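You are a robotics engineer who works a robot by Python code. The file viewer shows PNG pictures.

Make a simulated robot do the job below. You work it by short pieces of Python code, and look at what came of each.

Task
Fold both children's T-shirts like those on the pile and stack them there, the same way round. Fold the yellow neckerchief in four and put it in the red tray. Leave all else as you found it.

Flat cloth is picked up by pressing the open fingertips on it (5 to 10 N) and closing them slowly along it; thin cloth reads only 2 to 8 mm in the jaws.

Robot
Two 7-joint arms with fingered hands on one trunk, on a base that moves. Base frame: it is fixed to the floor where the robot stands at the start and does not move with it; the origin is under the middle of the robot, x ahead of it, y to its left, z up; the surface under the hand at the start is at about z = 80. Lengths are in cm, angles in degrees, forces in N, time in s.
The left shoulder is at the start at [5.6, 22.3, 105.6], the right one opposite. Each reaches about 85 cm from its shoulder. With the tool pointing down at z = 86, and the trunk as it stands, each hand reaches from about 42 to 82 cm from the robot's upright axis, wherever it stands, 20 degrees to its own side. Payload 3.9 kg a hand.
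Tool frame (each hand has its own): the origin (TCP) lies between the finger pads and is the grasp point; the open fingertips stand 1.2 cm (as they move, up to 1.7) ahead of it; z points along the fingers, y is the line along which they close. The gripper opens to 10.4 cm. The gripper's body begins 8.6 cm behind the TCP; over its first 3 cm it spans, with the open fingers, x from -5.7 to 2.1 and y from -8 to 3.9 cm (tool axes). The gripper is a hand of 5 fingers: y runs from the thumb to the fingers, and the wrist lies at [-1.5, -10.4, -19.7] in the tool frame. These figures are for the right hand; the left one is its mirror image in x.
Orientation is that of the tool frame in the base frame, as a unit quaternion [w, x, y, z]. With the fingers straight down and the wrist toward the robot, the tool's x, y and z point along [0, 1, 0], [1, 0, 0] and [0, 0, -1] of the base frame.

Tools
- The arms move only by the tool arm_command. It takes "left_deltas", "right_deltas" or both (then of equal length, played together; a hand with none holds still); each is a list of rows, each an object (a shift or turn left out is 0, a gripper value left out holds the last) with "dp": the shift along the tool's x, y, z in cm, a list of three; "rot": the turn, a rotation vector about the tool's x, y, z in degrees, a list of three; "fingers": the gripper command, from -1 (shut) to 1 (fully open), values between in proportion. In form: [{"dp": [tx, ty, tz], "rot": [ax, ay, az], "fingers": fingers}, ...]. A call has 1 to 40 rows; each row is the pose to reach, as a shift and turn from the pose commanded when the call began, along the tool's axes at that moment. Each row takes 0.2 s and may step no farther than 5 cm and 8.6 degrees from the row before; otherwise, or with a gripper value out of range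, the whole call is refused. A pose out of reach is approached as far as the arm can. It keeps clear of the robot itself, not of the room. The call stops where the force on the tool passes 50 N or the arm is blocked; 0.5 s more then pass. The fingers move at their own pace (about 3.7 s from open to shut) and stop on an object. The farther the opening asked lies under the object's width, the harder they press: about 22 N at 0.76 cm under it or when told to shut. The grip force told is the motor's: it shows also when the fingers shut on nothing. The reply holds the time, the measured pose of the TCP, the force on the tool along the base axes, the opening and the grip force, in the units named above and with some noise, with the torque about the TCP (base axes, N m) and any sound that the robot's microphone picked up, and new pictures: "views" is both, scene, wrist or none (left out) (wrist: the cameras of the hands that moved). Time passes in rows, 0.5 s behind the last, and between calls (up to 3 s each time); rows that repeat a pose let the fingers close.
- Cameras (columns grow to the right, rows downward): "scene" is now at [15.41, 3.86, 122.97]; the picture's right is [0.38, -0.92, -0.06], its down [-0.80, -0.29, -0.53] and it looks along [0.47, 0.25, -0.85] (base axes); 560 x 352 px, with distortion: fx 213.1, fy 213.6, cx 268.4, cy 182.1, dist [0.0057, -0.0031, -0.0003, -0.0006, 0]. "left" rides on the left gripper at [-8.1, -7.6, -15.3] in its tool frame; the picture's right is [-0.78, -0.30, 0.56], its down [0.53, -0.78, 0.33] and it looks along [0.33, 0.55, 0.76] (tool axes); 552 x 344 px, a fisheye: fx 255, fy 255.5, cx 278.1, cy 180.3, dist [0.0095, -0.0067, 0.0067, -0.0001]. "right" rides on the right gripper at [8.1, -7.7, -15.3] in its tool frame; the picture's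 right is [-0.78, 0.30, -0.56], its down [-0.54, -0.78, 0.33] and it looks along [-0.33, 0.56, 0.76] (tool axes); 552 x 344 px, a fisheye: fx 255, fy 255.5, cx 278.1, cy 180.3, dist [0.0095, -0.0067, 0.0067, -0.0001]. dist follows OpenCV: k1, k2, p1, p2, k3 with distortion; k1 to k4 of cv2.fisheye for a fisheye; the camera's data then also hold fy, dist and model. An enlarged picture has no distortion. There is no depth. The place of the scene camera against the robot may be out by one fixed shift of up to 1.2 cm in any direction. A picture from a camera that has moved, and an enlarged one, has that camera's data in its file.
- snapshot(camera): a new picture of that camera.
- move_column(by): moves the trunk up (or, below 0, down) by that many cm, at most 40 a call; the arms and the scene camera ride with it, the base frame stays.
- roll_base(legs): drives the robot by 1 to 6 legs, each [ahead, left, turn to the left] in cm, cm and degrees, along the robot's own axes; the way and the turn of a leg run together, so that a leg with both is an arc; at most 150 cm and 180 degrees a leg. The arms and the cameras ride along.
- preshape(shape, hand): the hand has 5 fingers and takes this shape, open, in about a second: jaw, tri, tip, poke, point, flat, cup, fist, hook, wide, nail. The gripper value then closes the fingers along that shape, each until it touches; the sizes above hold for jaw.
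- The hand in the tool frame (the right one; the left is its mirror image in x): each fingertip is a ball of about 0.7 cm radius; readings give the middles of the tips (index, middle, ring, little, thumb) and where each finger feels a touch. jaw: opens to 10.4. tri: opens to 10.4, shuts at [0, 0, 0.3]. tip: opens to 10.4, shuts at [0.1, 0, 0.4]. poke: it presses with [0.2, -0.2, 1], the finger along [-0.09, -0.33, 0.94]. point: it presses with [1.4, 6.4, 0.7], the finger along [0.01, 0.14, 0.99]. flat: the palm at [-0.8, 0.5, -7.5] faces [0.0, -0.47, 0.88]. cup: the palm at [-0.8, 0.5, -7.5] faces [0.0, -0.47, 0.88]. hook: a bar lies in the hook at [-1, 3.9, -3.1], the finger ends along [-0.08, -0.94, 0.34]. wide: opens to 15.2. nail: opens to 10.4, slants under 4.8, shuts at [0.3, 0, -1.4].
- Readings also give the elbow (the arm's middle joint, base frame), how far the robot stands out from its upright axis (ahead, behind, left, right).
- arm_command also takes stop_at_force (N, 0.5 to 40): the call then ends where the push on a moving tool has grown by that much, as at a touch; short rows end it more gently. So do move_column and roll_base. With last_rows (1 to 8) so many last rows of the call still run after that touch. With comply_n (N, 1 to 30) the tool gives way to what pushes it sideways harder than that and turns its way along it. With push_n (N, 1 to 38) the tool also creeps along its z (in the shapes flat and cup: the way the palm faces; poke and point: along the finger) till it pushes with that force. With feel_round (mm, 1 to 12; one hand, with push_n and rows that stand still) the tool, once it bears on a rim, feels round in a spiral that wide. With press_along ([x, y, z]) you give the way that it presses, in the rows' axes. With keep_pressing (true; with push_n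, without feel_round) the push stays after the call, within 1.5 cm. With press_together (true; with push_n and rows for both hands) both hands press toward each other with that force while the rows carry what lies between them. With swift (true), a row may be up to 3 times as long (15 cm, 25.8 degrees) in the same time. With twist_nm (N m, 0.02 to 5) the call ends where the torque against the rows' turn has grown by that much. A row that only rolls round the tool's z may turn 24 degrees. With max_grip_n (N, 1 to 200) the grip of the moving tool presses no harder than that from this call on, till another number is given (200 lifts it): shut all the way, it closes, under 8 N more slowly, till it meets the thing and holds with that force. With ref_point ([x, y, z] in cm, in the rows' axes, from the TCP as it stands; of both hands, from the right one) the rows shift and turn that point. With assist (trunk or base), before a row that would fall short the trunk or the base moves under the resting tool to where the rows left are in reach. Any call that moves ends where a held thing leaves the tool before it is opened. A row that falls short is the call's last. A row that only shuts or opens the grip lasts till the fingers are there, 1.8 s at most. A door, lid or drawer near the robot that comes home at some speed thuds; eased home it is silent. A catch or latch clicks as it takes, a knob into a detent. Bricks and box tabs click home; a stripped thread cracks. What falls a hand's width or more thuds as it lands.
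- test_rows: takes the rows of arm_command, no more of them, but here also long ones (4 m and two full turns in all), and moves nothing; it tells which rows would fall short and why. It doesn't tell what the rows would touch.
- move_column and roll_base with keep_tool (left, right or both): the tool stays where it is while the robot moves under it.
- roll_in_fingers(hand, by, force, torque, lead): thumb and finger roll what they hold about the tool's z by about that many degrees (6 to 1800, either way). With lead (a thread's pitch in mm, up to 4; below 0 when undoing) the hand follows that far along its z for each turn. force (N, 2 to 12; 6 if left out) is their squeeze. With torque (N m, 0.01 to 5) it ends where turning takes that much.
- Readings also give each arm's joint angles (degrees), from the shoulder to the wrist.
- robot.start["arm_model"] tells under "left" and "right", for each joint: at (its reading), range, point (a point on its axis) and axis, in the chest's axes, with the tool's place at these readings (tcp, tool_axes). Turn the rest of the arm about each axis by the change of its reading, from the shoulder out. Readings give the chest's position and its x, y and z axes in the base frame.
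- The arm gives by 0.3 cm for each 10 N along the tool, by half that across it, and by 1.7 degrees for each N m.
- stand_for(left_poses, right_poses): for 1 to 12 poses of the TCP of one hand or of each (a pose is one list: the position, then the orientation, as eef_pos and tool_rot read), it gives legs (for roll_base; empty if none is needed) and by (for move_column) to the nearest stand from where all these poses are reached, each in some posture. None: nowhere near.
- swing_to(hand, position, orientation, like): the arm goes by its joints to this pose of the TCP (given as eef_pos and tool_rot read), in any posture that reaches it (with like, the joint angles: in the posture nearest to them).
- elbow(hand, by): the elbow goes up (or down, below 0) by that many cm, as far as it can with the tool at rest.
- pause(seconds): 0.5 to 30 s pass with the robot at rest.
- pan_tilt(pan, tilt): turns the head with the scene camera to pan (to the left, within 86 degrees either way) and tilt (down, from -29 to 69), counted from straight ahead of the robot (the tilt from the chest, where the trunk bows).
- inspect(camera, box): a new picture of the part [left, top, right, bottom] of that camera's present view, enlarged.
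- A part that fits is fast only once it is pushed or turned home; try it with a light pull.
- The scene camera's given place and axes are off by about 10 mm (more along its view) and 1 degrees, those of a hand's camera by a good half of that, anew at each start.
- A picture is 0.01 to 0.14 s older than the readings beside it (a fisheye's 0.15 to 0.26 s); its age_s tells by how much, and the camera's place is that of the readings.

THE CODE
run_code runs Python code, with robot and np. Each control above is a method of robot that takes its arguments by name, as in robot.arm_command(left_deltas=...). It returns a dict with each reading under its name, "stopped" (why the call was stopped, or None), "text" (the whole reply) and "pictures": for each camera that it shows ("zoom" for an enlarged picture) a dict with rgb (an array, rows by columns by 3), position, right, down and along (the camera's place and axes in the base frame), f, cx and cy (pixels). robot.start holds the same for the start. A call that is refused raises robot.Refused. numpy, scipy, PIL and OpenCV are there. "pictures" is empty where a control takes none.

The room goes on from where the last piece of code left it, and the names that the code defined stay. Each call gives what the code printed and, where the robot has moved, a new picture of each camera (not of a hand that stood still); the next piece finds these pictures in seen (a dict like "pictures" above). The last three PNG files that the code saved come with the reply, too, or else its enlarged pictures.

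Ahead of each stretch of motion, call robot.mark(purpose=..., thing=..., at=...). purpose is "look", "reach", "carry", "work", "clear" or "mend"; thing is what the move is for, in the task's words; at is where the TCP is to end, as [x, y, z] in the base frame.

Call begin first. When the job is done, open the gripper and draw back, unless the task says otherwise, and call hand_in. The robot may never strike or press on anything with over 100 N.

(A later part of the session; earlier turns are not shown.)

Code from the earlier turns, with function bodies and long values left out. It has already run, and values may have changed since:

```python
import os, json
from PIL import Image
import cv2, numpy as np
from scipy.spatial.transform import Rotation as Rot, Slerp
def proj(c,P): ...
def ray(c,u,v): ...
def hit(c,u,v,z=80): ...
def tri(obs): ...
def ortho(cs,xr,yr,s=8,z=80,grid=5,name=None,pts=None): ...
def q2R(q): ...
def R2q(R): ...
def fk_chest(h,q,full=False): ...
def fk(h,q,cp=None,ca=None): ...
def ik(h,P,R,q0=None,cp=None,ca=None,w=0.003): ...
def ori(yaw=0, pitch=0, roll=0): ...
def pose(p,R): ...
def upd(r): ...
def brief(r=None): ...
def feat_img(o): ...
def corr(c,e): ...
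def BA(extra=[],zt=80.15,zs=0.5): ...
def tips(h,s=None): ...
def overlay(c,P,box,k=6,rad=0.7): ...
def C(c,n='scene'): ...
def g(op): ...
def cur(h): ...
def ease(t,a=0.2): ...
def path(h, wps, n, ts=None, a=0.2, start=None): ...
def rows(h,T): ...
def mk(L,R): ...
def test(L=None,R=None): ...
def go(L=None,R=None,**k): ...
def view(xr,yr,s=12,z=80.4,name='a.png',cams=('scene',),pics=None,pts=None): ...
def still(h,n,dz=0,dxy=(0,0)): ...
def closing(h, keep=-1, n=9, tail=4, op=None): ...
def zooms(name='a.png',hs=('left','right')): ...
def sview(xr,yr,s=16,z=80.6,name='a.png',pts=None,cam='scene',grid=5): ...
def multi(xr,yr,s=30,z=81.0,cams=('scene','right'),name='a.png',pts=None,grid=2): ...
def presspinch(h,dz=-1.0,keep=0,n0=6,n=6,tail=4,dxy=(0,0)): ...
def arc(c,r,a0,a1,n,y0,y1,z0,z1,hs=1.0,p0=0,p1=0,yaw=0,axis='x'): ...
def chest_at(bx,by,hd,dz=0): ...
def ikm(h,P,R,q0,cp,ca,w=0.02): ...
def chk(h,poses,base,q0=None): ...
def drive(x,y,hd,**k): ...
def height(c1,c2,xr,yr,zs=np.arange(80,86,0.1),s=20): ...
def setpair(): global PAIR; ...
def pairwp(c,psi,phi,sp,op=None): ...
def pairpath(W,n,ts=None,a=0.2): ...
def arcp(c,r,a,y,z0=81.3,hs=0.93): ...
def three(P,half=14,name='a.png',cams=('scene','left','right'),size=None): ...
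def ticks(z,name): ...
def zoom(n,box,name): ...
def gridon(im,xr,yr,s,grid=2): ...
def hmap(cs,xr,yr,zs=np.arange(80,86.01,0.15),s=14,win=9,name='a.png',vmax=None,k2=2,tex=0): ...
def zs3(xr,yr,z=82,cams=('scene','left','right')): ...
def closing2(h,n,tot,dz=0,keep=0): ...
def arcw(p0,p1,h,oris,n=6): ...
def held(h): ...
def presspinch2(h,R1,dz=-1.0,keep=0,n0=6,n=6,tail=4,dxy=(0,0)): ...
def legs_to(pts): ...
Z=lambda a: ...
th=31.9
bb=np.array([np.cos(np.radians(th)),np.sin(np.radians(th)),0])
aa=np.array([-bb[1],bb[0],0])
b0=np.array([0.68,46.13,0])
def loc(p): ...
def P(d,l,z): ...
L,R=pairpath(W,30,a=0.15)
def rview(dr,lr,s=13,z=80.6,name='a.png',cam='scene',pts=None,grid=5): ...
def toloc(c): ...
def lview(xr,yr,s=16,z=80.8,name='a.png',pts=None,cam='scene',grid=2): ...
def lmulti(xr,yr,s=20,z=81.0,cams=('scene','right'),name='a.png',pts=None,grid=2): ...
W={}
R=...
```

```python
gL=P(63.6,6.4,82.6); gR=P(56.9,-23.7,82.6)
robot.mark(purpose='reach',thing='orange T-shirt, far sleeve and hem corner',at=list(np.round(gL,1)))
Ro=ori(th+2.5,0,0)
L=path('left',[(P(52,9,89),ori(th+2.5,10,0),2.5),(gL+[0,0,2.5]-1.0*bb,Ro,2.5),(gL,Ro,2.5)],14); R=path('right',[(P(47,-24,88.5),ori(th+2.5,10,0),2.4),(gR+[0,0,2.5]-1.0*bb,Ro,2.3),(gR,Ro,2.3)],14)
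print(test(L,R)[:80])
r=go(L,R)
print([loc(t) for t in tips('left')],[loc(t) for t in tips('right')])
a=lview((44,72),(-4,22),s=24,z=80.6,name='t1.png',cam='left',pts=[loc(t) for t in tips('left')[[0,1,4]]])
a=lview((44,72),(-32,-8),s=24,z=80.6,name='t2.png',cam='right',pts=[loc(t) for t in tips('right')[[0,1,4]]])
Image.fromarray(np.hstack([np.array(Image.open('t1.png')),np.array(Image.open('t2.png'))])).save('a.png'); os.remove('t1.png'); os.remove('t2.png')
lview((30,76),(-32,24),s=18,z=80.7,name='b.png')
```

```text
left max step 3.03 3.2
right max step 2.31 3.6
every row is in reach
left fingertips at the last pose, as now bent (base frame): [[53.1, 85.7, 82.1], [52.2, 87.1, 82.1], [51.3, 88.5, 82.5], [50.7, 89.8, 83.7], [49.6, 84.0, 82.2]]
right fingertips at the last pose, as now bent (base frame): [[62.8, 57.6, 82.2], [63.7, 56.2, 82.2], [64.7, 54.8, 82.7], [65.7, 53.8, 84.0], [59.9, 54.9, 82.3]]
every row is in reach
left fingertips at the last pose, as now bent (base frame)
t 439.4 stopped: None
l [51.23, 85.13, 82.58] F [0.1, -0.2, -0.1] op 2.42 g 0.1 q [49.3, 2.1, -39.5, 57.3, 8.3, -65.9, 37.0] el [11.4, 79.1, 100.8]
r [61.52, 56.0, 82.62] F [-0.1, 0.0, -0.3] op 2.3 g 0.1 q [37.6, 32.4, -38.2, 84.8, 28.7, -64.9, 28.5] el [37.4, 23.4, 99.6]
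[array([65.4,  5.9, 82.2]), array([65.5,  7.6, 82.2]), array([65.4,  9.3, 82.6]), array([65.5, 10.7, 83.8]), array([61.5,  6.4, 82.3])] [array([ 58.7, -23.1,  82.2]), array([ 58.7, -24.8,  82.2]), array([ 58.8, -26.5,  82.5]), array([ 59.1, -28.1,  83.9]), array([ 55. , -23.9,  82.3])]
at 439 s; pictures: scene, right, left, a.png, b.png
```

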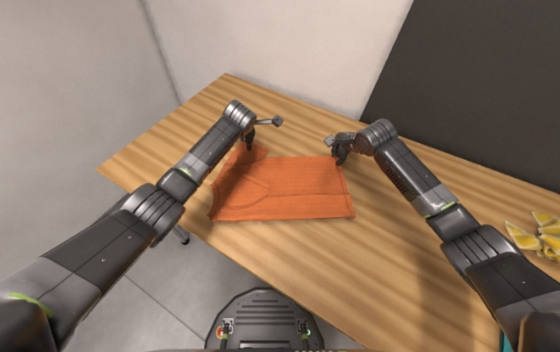

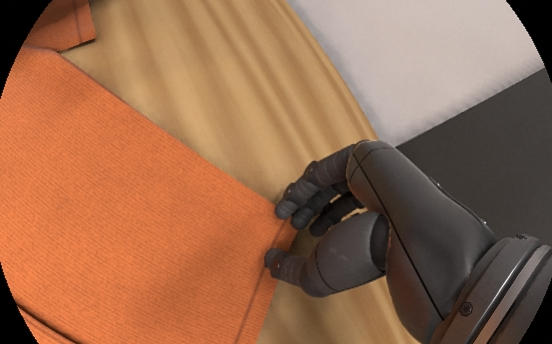

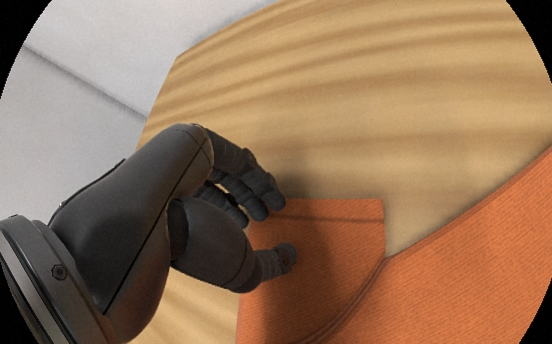

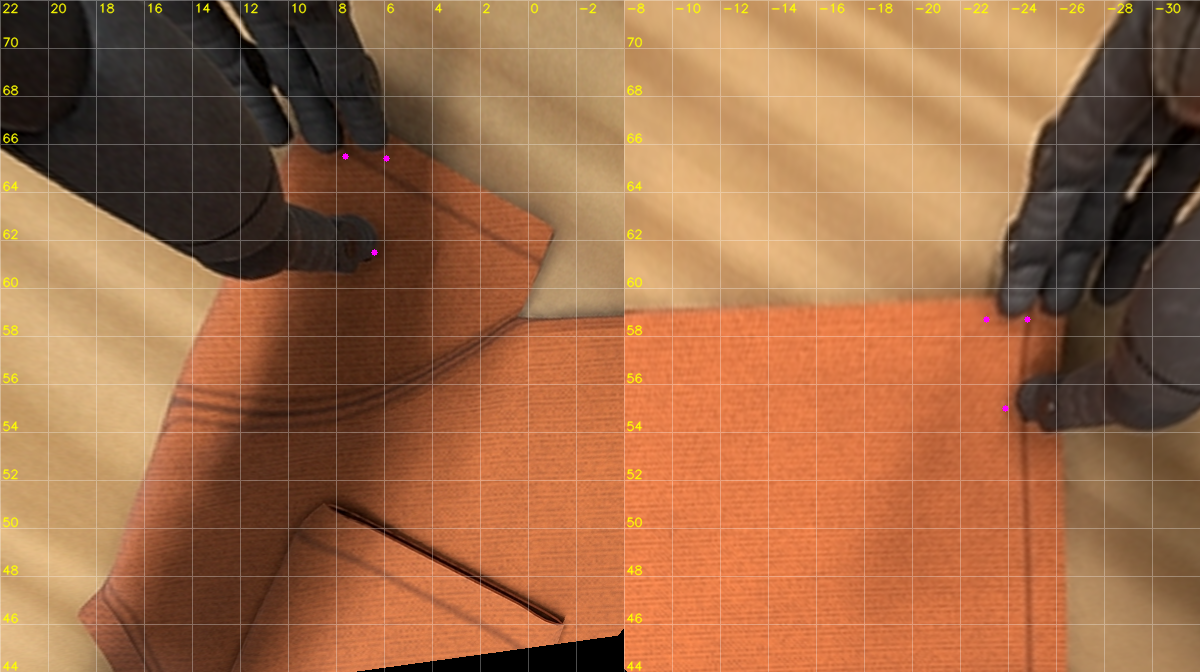

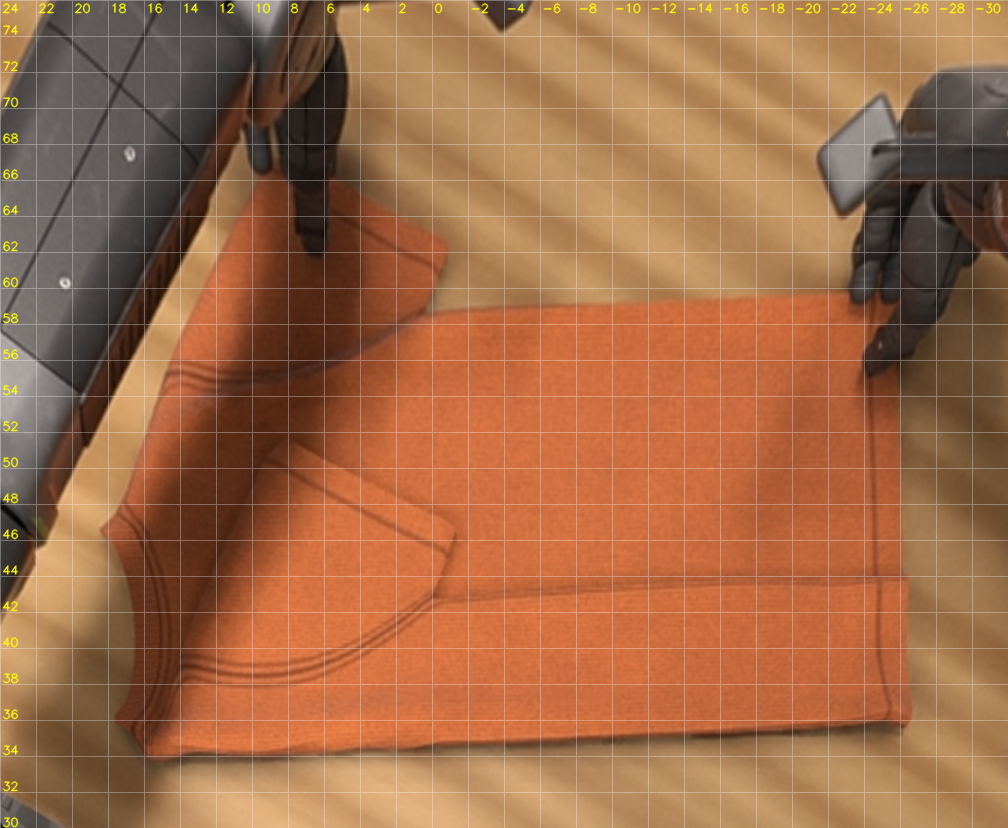

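```python
r=go(presspinch('left',dz=-1.0,keep=-1.2,dxy=tuple((0.2*bb)[:2])),presspinch('right',dz=-1.0,keep=-1.2,dxy=tuple((0.3*bb)[:2])),push_n=7)
print(held('left'),held('right'),loc(cur('left')[0]),loc(cur('right')[0]))
zooms('z.png')
lview((30,76),(-32,24),s=18,z=80.7,name='b.png')
```

```text
t 443.1 stopped: None
l [50.52, 84.57, 81.33] F [1.0, 1.1, 7.5] op 0.51 g 22.9 q [47.1, 2.4, -39.7, 58.7, 6.9, -64.9, 38.0] el [10.6, 78.8, 99.8]
r [60.95, 55.69, 81.22] F [1.4, 1.2, 7.2] op 0.9 g 21.8 q [35.5, 32.5, -38.1, 84.8, 27.4, -62.6, 29.0] el [36.7, 22.9, 99.0]
True True [62.6  6.3 81.3] [ 56.2 -23.7  81.2]
at 443 s; pictures: scene, right, left, z.png, b.png
```

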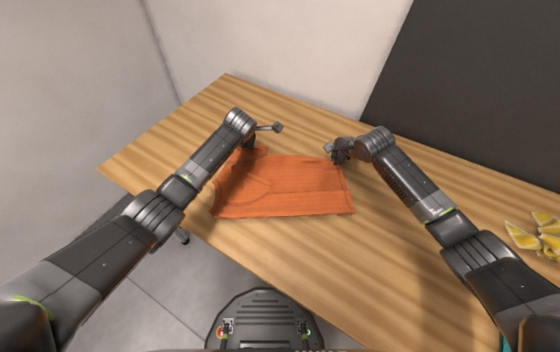

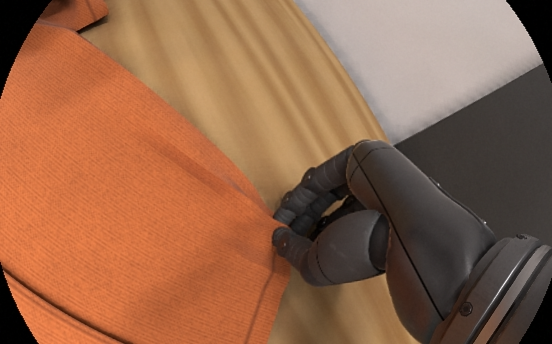

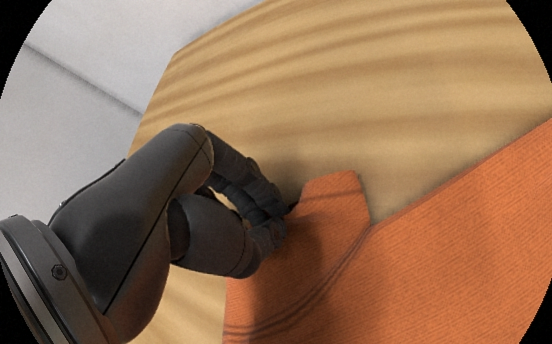

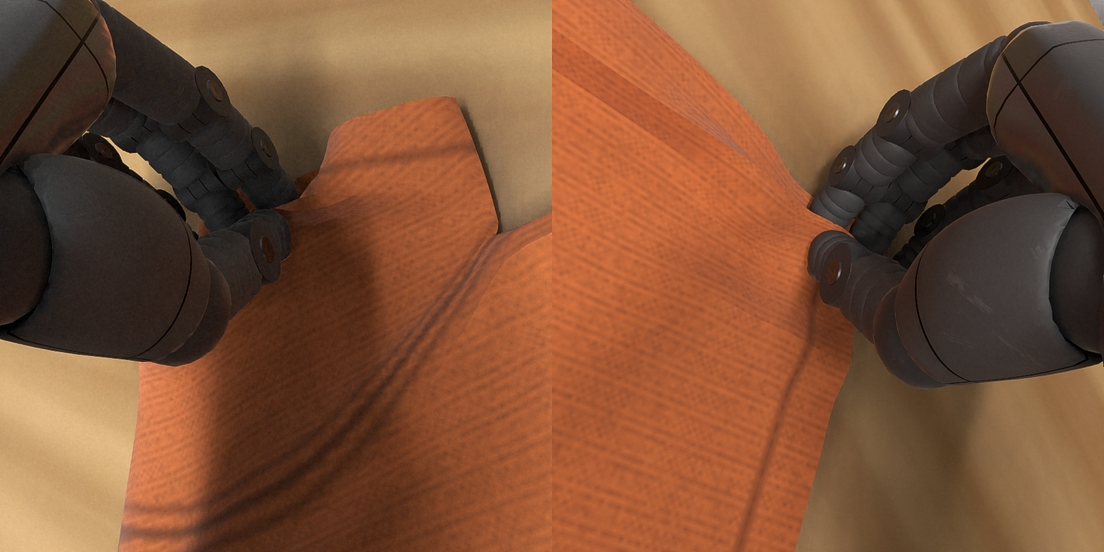

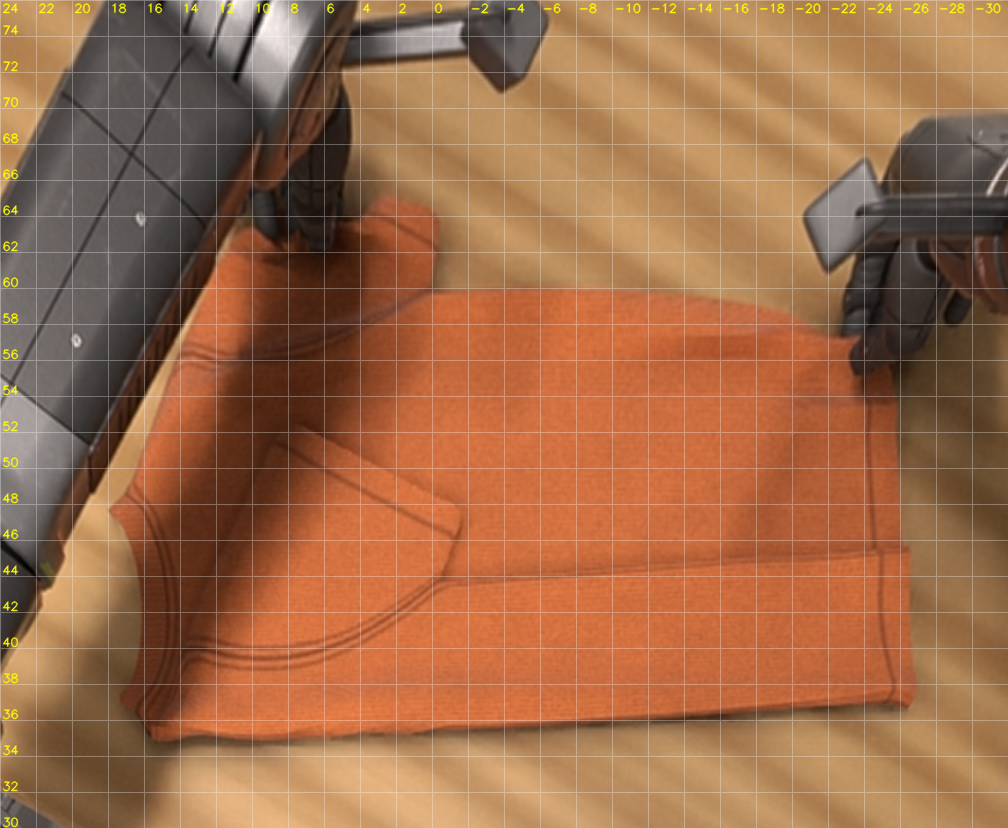

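```python
eL=P(45.6,5.5,83.7); eR=P(51.3,-23.8,83.0)
robot.mark(purpose='work',thing='orange T-shirt: second side fold',at=list(np.round(eL,1)))
L=path('left',arcw(cur('left')[0],eL,7.2,[cur('left')[1],ori(th+2.5,22,0)]),16,ts=np.arange(1,7))
R=path('right',arcw(cur('right')[0],eR,3.0,[cur('right')[1],ori(th+2.5,22,0)]),16,ts=np.arange(1,7))
print(test(L,R)[:80])
r=go(L,R)
zooms('z.png')
lview((30,76),(-32,24),s=18,z=81.2,name='b.png')
```

```text
left max step 2.18 1.7
right max step 0.82 1.7
every row is in reach
left fingertips at the last pose, as now bent (base frame): [[37.6, 74.8, 83.3], [36.5, 76.2, 83.4], [35.1, 77.3, 83.5], [34.0, 78.4, 84.7], [36.4, 74.7, 83.3]]
right fingertips at the last pose, as now bent (base frame): [[57.3, 54.0, 82.7], [58.3, 52.6, 82.7], [58.8, 50.9, 82.8], [59.4, 49.5, 84.0], [56.4, 52.9, 82.4]]
every row is in reach
left fingertips at the last pose, as now bent (base frame)
t 447.5 stopped: None
l [36.38, 74.85, 83.39] F [-0.1, -0.8, 0.2] op 0.46 g 22.2 q [19.2, 17.9, -52.6, 110.0, -23.7, -74.6, 60.2] el [-5.5, 78.8, 91.6]
r [56.63, 52.87, 82.58] F [0.6, 0.1, -1.1] op 0.46 g 22.1 q [13.5, 38.6, -30.8, 105.9, 2.3, -47.4, 44.8] el [29.9, 15.1, 96.1]
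at 447 s; pictures: scene, right, left, z.png, b.png
```

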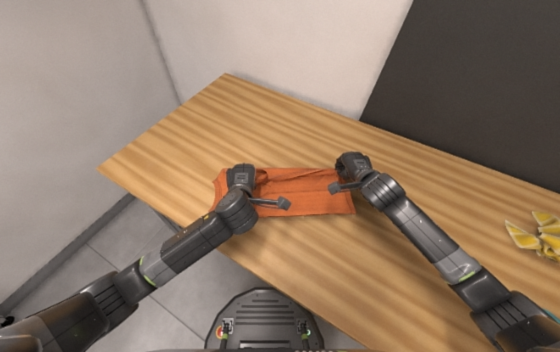

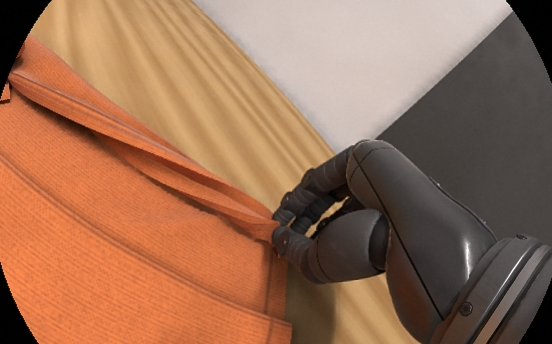

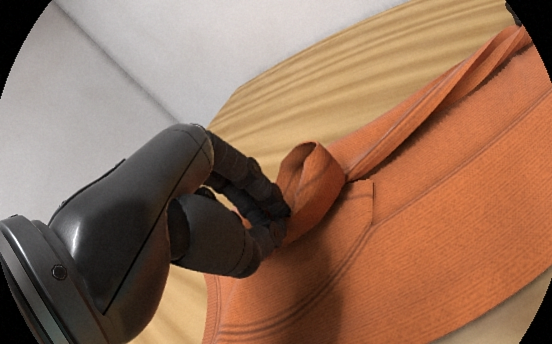

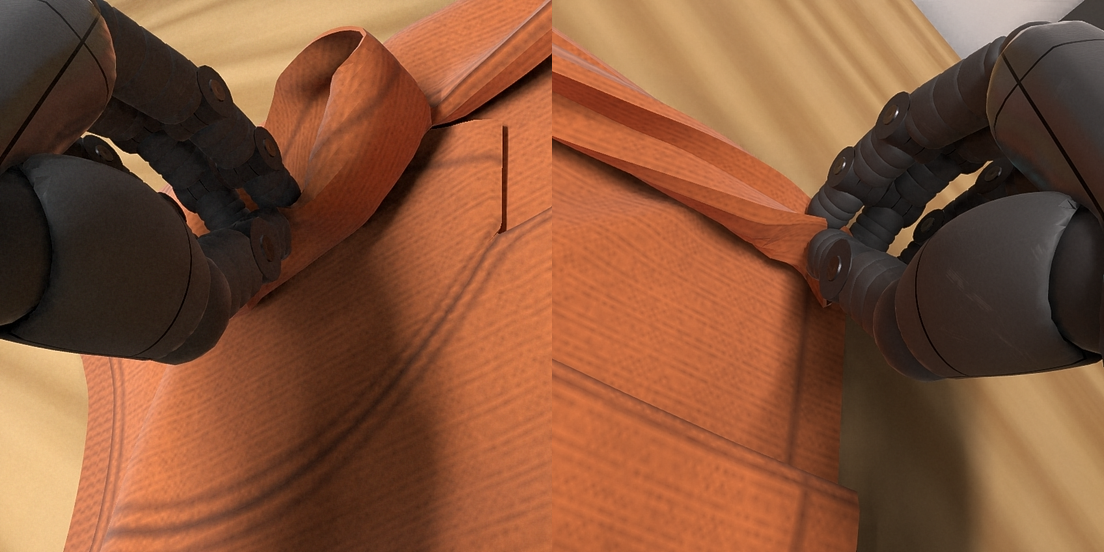

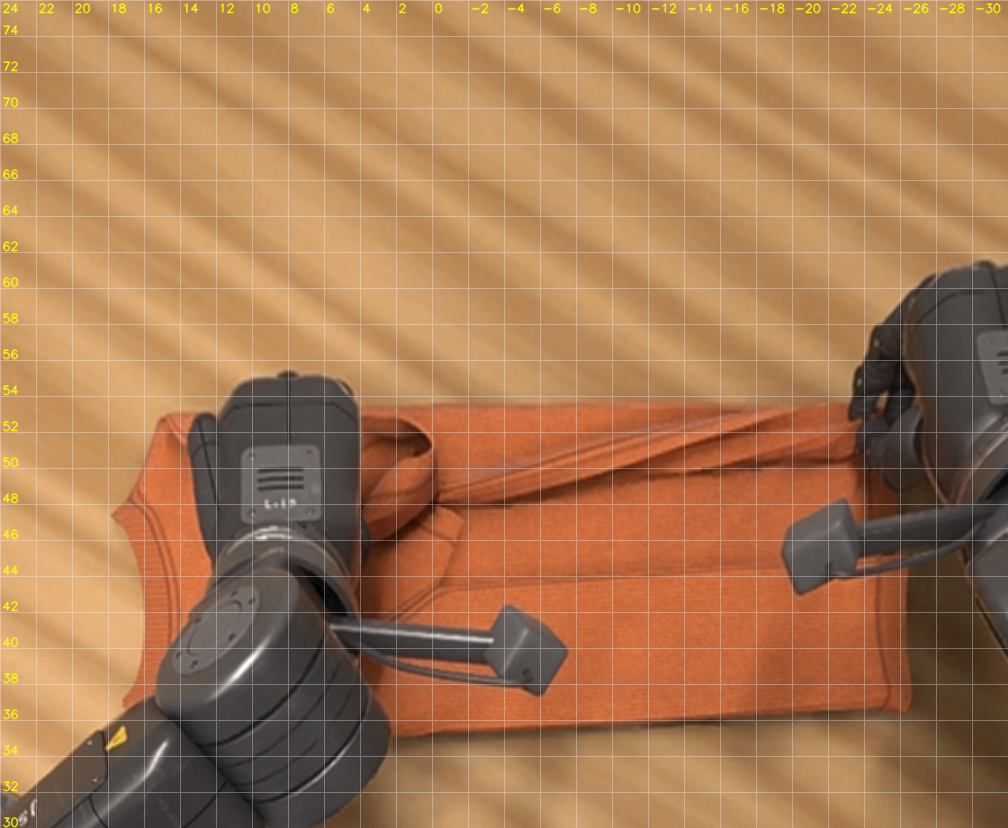

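```python
yw=th+2.5
L=path('left',[(P(45.0,5.4,83.5),ori(yw,15,0),0.3),(P(42.5,5.0,83.1),ori(yw,0,0),1.9),(P(38.2,4.6,83.1),ori(yw,-5,0),1.9),(P(37.0,4.6,87),ori(yw,0,0),2.2)],15,ts=[2,7,12,15],a=0)
R=path('right',[(P(51.0,-23.7,82.7),ori(yw,15,0),0.3),(P(49.3,-23.4,82.3),ori(yw,0,0),1.9),(P(45.8,-23.2,82.3),ori(yw,-5,0),1.9),(P(44.8,-23.2,86.5),ori(yw,0,0),2.2)],15,ts=[2,7,12,15],a=0)
print(test(L,R)[:80])
r=go(L,R)
zooms('z.png')
lmulti((30,60),(-30,22),s=16,z=81.4,name='b.png',cams=('scene','right'))
```

```text
left max step 1.83 3.1
right max step 1.96 3.2
every row is in reach
left fingertips at the last pose, as now bent (base frame): [[30.8, 69.5, 86.6], [29.7, 70.9, 86.7], [28.4, 72.1, 87.0], [27.7, 73.4, 88.2], [29.6, 69.4, 87.0]]
right fingertips at the last pose, as now bent (base frame): [[51.5, 51.4, 86.1], [52.2, 49.6, 86.3], [53.0, 48.1, 86.5], [54.0, 47.1, 87.7], [50.7, 50.3, 86.5]]
every row is in reach
left fingertips at the last pose, as now bent (base frame)
t 451.0 stopped: None
l [29.63, 69.54, 86.99] F [-0.1, -0.6, -0.5] op 2.12 g 0.0 q [21.8, 13.8, -49.6, 122.7, -5.0, -103.0, 52.0] el [-2.9, 77.8, 91.8]
r [51.01, 50.09, 86.46] F [0.1, 0.1, -0.3] op 2.09 g 0.1 q [23.7, 44.3, -33.7, 116.0, 27.0, -76.5, 40.7] el [34.1, 14.9, 99.7]
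at 451 s; pictures: scene, right, left, z.png, b.png
```

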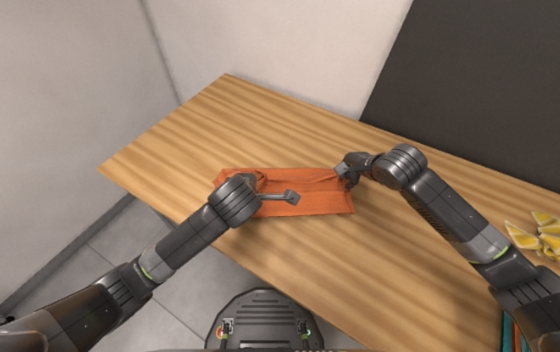

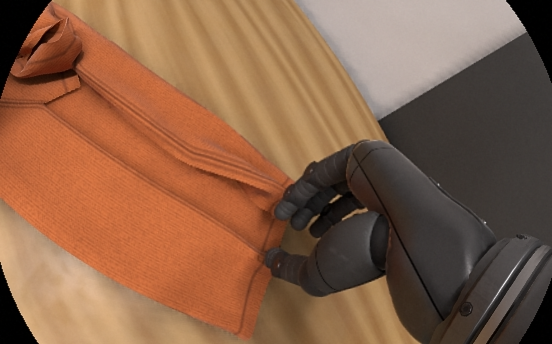

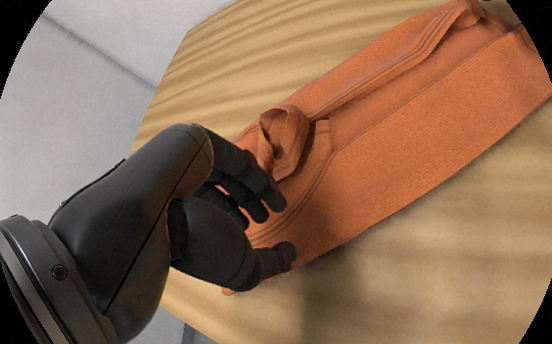

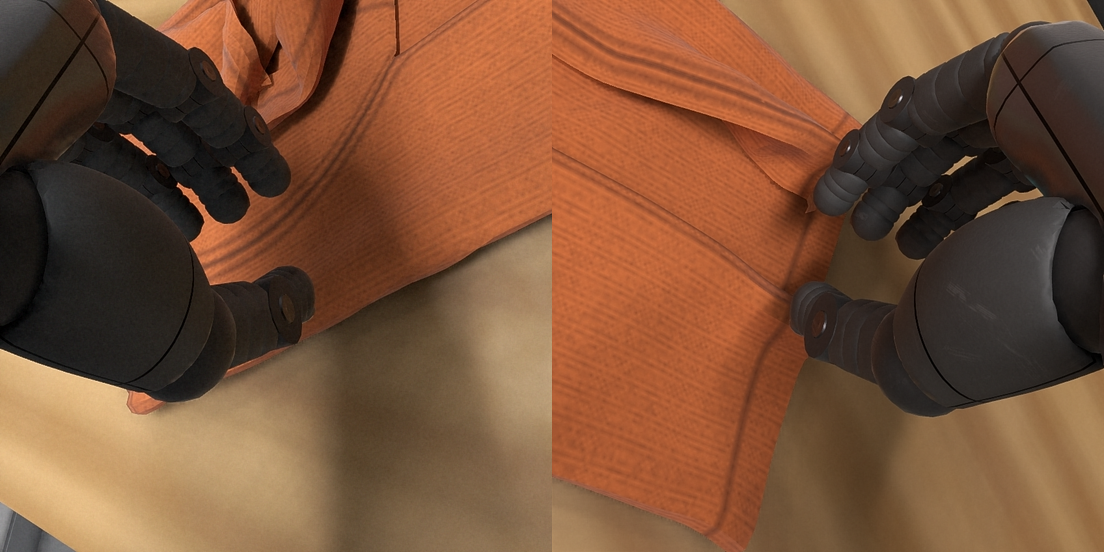

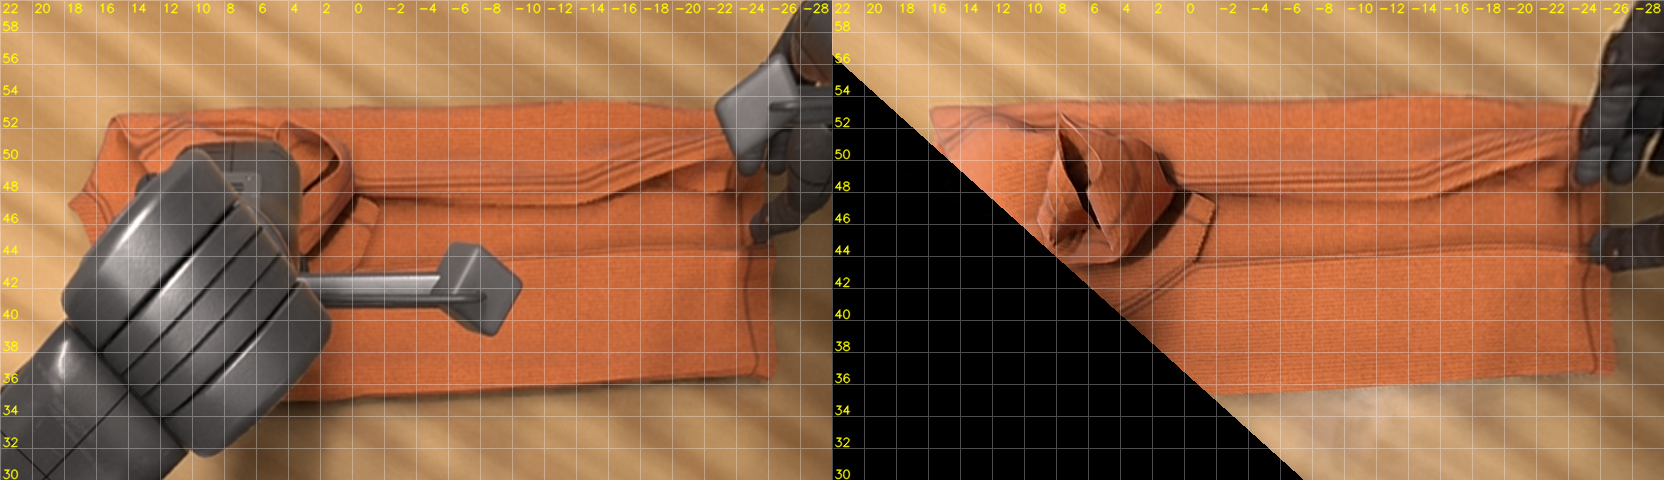

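```python
zl=robot.inspect(camera='left',box=[215,85,335,205])['pictures']['zoom']
zr=robot.inspect(camera='right',box=[0,0,110,110])['pictures']['zoom']
zsn=robot.inspect(camera='scene',box=[225,155,285,205])['pictures']['zoom']
def gridpx(im,st=50):
    im=im.copy()
    for x in range(0,im.shape[1],st): cv2.line(im,(x,0),(x,8),(255,255,0),1); cv2.putText(im,str(x),(x+2,20),0,0.4,(255,255,0),1)
    for y in range(0,im.shape[0],st): cv2.line(im,(0,y),(8,y),(255,255,0),1); cv2.putText(im,str(y),(10,y+4),0,0.4,(255,255,0),1)
    return im
def hcat(ims,name):
    H=max(i.shape[0] for i in ims); Image.fromarray(np.hstack([np.pad(gridpx(i),((0,H-i.shape[0]),(0,0),(0,0))) for i in ims])).save(name)
hcat([zl['rgb'],zr['rgb'],zsn['rgb']],'z.png'); print([x['rgb'].shape for x in (zl,zr,zsn)])
```

```text
[(552, 552, 3), (552, 552, 3), (350, 560, 3)]
at 451 s; pictures: z.png
```

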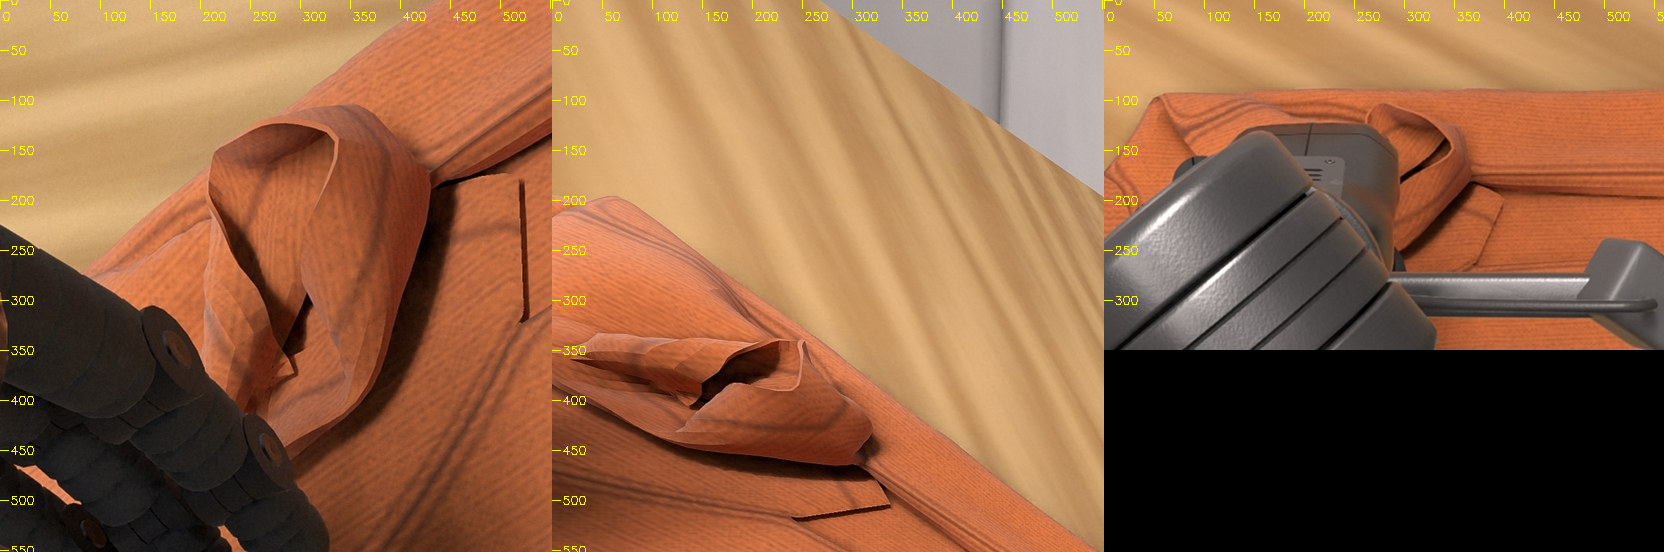

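```python
cl=toloc(C(zl,'left')); cr=toloc(C(zr,'right')); cs=toloc(C(zsn,'scene'))
def epi(c1,u,v,c2,zs=(81,82,83,84,85,86)):
    return [(z,np.round(hit(c1,u,v,z),1)[:2].tolist(),np.round(proj(c2,hit(c1,u,v,z))).tolist()) for z in zs]
for nm,p in [('peak',(335,140)),('far rim',(270,124)),('left rim',(210,190)),('rim low',(305,265)),('armpit',(430,185)),('near crest',(350,415))]:
    print(nm); 
    for z in (82,83,84,85,86):
        q=hit(cl,*p,z); print('   ',z,np.round(q[:2],1),'R',np.round(proj(cr,q)),'S',np.round(proj(cs,q)))
```

```text
peak
    82 [51.3  1.7] R [331. 420.] S [326. 114.]
    83 [50.2  1.5] R [314. 413.] S [331. 120.]
    84 [49.1  1.2] R [294. 406.] S [336. 125.]
    85 [48.1  0.9] R [270. 396.] S [342. 131.]
    86 [47.   0.6] R [242. 385.] S [348. 137.]
far rim
    82 [53.3  3.3] R [335. 391.] S [295.  81.]
    83 [52.1  2.9] R [318. 384.] S [301.  87.]
    84 [50.9  2.5] R [299. 375.] S [307.  94.]
    85 [49.8  2.2] R [277. 366.] S [314. 101.]
    86 [48.6  1.8] R [250. 354.] S [321. 108.]
left rim
    82 [52.6  5.6] R [280. 361.] S [246.  92.]
    83 [51.4  5.1] R [262. 352.] S [253.  98.]
    84 [50.3  4.6] R [240. 343.] S [261. 104.]
    85 [49.2  4.2] R [214. 331.] S [269. 111.]
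    86 [48.   3.7] R [183. 318.] S [278. 118.]
rim low
    82 [48.2  3.7] R [236. 408.] S [282. 166.]
    83 [47.3  3.3] R [213. 400.] S [288. 170.]
    84 [46.4  2.9] R [187. 390.] S [295. 174.]
    85 [45.5  2.6] R [156. 379.] S [303. 178.]
    86 [44.6  2.2] R [119. 365.] S [310. 183.]
armpit
    82 [48.1  0. ] R [311. 462.] S [362. 169.]
    83 [47.2 -0.2] R [292. 456.] S [366. 173.]
    84 [46.3 -0.4] R [270. 449.] S [370. 177.]
    85 [45.4 -0.6] R [244. 440.] S [375. 181.]
    86 [44.5 -0.7] R [212. 430.] S [379. 186.]
near crest
    82 [43.6  3.9] R [110. 434.] S [273. 251.]
    83 [42.9  3.5] R [ 79. 425.] S [280. 252.]
    84 [42.3  3.1] R [ 42. 414.] S [288. 254.]
    85 [41.6  2.7] R [ -2. 401.] S [296. 255.]
    86 [40.9  2.4] R [-56. 385.] S [304. 256.]
at 451 s; pictures: none, as the robot has not moved
```

```python
robot.mark(purpose='mend',thing='orange T-shirt, turned-back cuff',at=list(np.round(P(47.8,2.6,84.3),1)))
Ro=ori(yw,0,0)
L=path('left',[(P(41.5,3.6,89.0),Ro,4.0),(P(47.0,2.6,88.5),Ro,4.8),(P(47.8,2.6,84.4),Ro,4.8)],11)
print(test(L,None)[:80])
r=go(L,None)
zooms('z.png',hs=('left',))
lmulti((34,58),(-8,18),s=24,z=83.5,name='b.png',cams=('scene','left','right'),pts=[loc(t) for t in tips('left')[[0,1,2,4]]])
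```

```text
left max step 2.03 0.1
every row is in reach
left fingertips at the last pose, as now bent (base frame): [[41.7, 74.1, 83.9], [40.8, 75.5, 84.0], [39.8, 76.9, 84.4], [39.1, 78.3, 85.6], [38.3, 72.5, 84.1]]
every row is in reach
left fingertips at the last pose, as now bent (base frame)
t 453.5 stopped: None
l [39.96, 73.62, 84.31] F [0.2, -0.1, 0.1] op 4.62 g 0.0 q [32.3, 8.4, -46.9, 97.9, 0.5, -89.3, 49.5] el [3.3, 78.1, 94.3]
r [51.07, 50.11, 86.4] F [0.1, 0.1, -0.5] op 2.09 g 0.0 q [23.8, 44.2, -33.7, 115.9, 27.1, -76.5, 40.6] el [34.1, 14.9, 99.7]
at 454 s; pictures: scene, left, z.png, b.png
```

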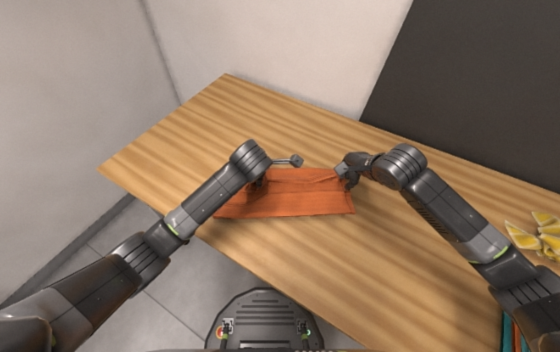

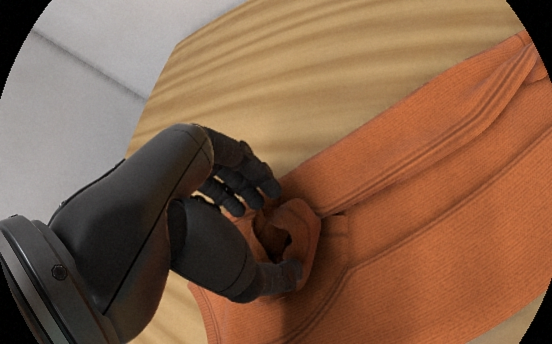

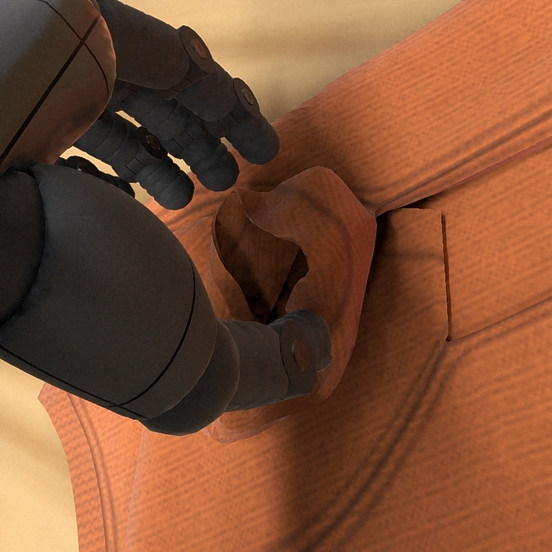

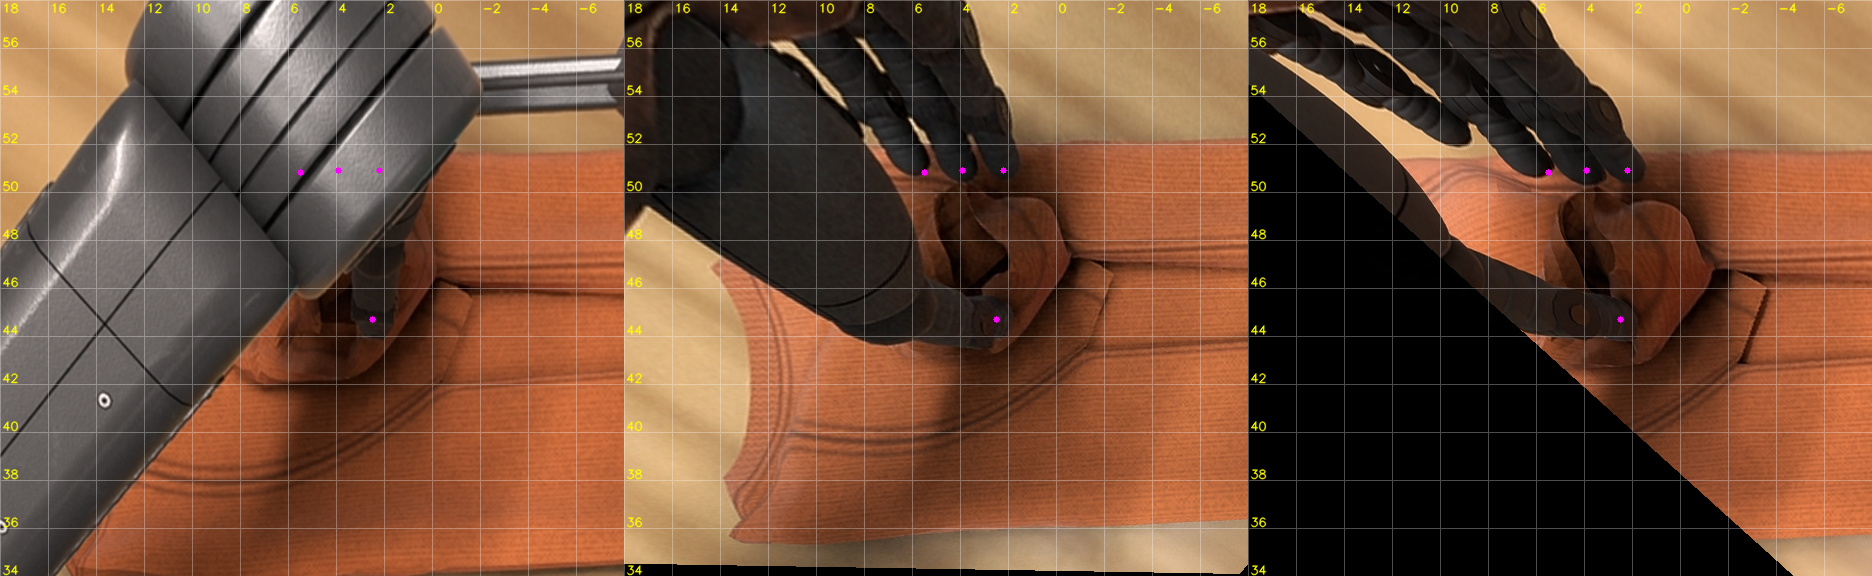

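```python
r=go(closing2('left',9,12,dz=-0.5,keep=0),None)
print(held('left'))
z1=robot.inspect(camera='left',box=[180,150,380,320])['pictures']['zoom']['rgb']
if held('left'):
    Ro2=ori(yw,20,0)
    L=path('left',[(P(45.5,2.6,85.6),ori(yw,8,0),None),(P(42.8,2.6,85.0),ori(yw,15,0),None),(P(41.2,2.6,83.8),Ro2,None)],8)
    r=go(L,None)
z2=robot.inspect(camera='left',box=[180,150,380,320])['pictures']['zoom']['rgb']
Image.fromarray(np.hstack([z1,z2])).save('z.png')
lmulti((30,58),(-8,22),s=20,z=81.8,name='b.png',cams=('scene','left','right'))
```

```text
t 457.7 stopped: None
l [39.92, 73.61, 83.89] F [0.0, -0.1, 0.2] op 0.53 g 21.6 q [32.0, 8.5, -47.0, 97.6, 0.3, -88.6, 49.7] el [3.1, 78.1, 94.2]
r [51.08, 50.11, 86.4] F [0.1, 0.0, -0.7] op 2.09 g 0.0 q [23.8, 44.2, -33.8, 115.9, 27.1, -76.5, 40.6] el [34.1, 14.9, 99.7]
True
t 459.8 stopped: None
l [34.26, 70.11, 83.84] F [0.2, -0.5, -0.2] op 0.53 g 22.5 q [18.6, 16.2, -59.0, 114.1, -26.6, -82.3, 62.9] el [-5.2, 77.7, 91.3]
r [51.04, 50.1, 86.43] F [0.1, 0.0, -0.6] op 2.09 g 0.0 q [23.8, 44.2, -33.7, 115.9, 27.1, -76.5, 40.6] el [34.1, 14.9, 99.7]
at 460 s; pictures: scene, left, z.png, b.png
```

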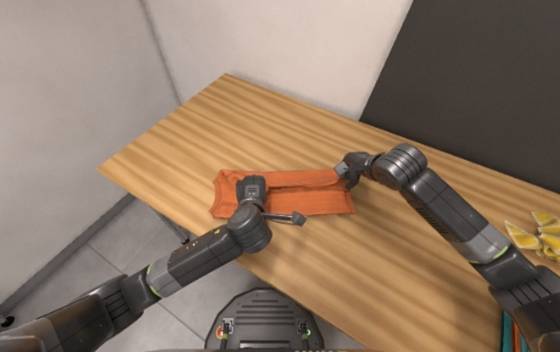

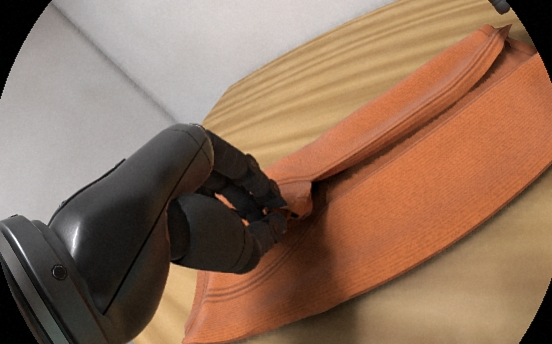

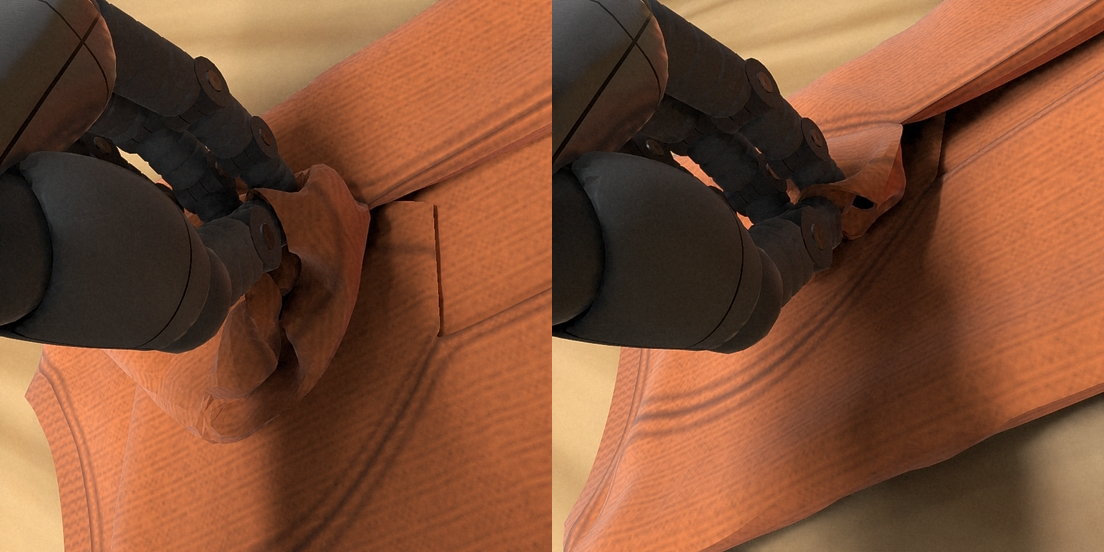

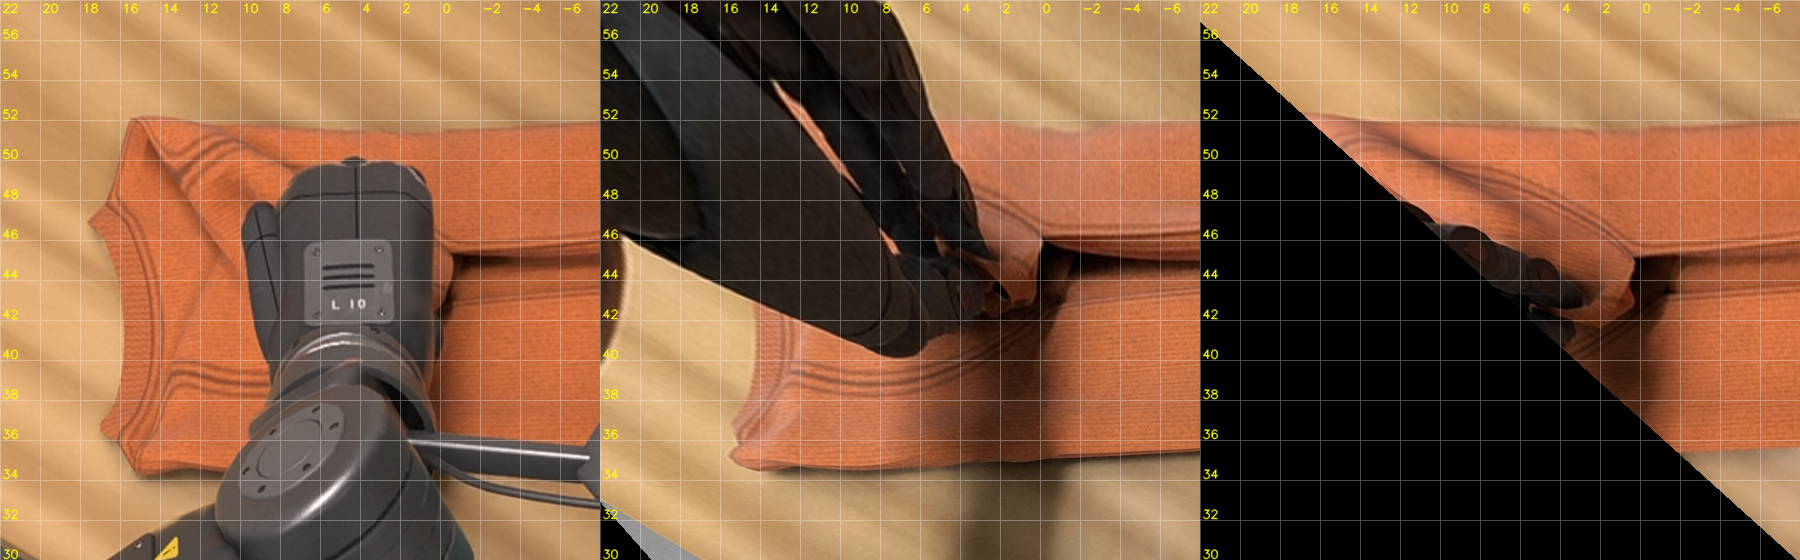

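```python
robot.mark(purpose='clear',thing='orange T-shirt strip',at=list(np.round(P(38,8,96),1)))
p,R_=cur('left')
L=path('left',[(p-0.9*bb+[0,0,0.0],R_,2.0),(p-2.0*bb+[0,0,2.5],R_,2.4),(P(38,14,95),ori(th-28,12,-7),2.4)],14,ts=[4,7,14],a=0.1)
R=path('right',[(P(43,-20,92),ori(th,5,3),2.4),(P(38,-8,95),ori(th-5,12,7),2.4)],14)
print(test(L,R)[:80])
r=go(L,R)
lview((28,60),(-30,22),s=20,z=81.4,name='b.png')
c=C(robot.snapshot(camera='scene')['pictures']['scene'],'scene')
print('foot',hit(c,186,242,2),'base front',loc(hit(c,268,288,25)),loc(hit(c,268,288,35)))
```

```text
left max step 3.04 5.4
right max step 1.99 1.7
every row is in reach
left fingertips at the last pose, as now bent (base frame): [[26.9, 77.5, 94.9], [26.1, 79.1, 94.7], [26.0, 80.8, 94.6], [25.9, 82.5, 95.8], [25.7, 77.9, 95.1]]
right fingertips at the last pose, as now bent (base frame): [[38.5, 60.9, 95.0], [39.3, 59.4, 94.8], [40.1, 57.8, 95.1], [40.8, 56.4, 96.1], [35.5, 58.7, 94.3]]
every row is in reach
left fingertips at the last pose, as now bent (base frame)
t 464.2 stopped: None
l [25.54, 78.01, 94.86] F [0.3, -0.2, 0.2] op 2.37 g 0.0 q [26.6, 54.4, -38.5, 135.1, 40.0, -62.1, 36.4] el [-15.49, 93.0, 103.9]
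r [37.19, 59.44, 94.99] F [0.6, -0.1, -1.0] op 2.25 g 0.1 q [27.4, 24.4, -48.9, 136.7, -1.7, -102.5, 60.1] el [32.2, 25.3, 94.7]
foot [ 19.38 118.41   2.  ] base front [24.3 -1.3 25. ] [22.9 -1.1 35. ]
at 464 s; pictures: scene, right, left, b.png
```

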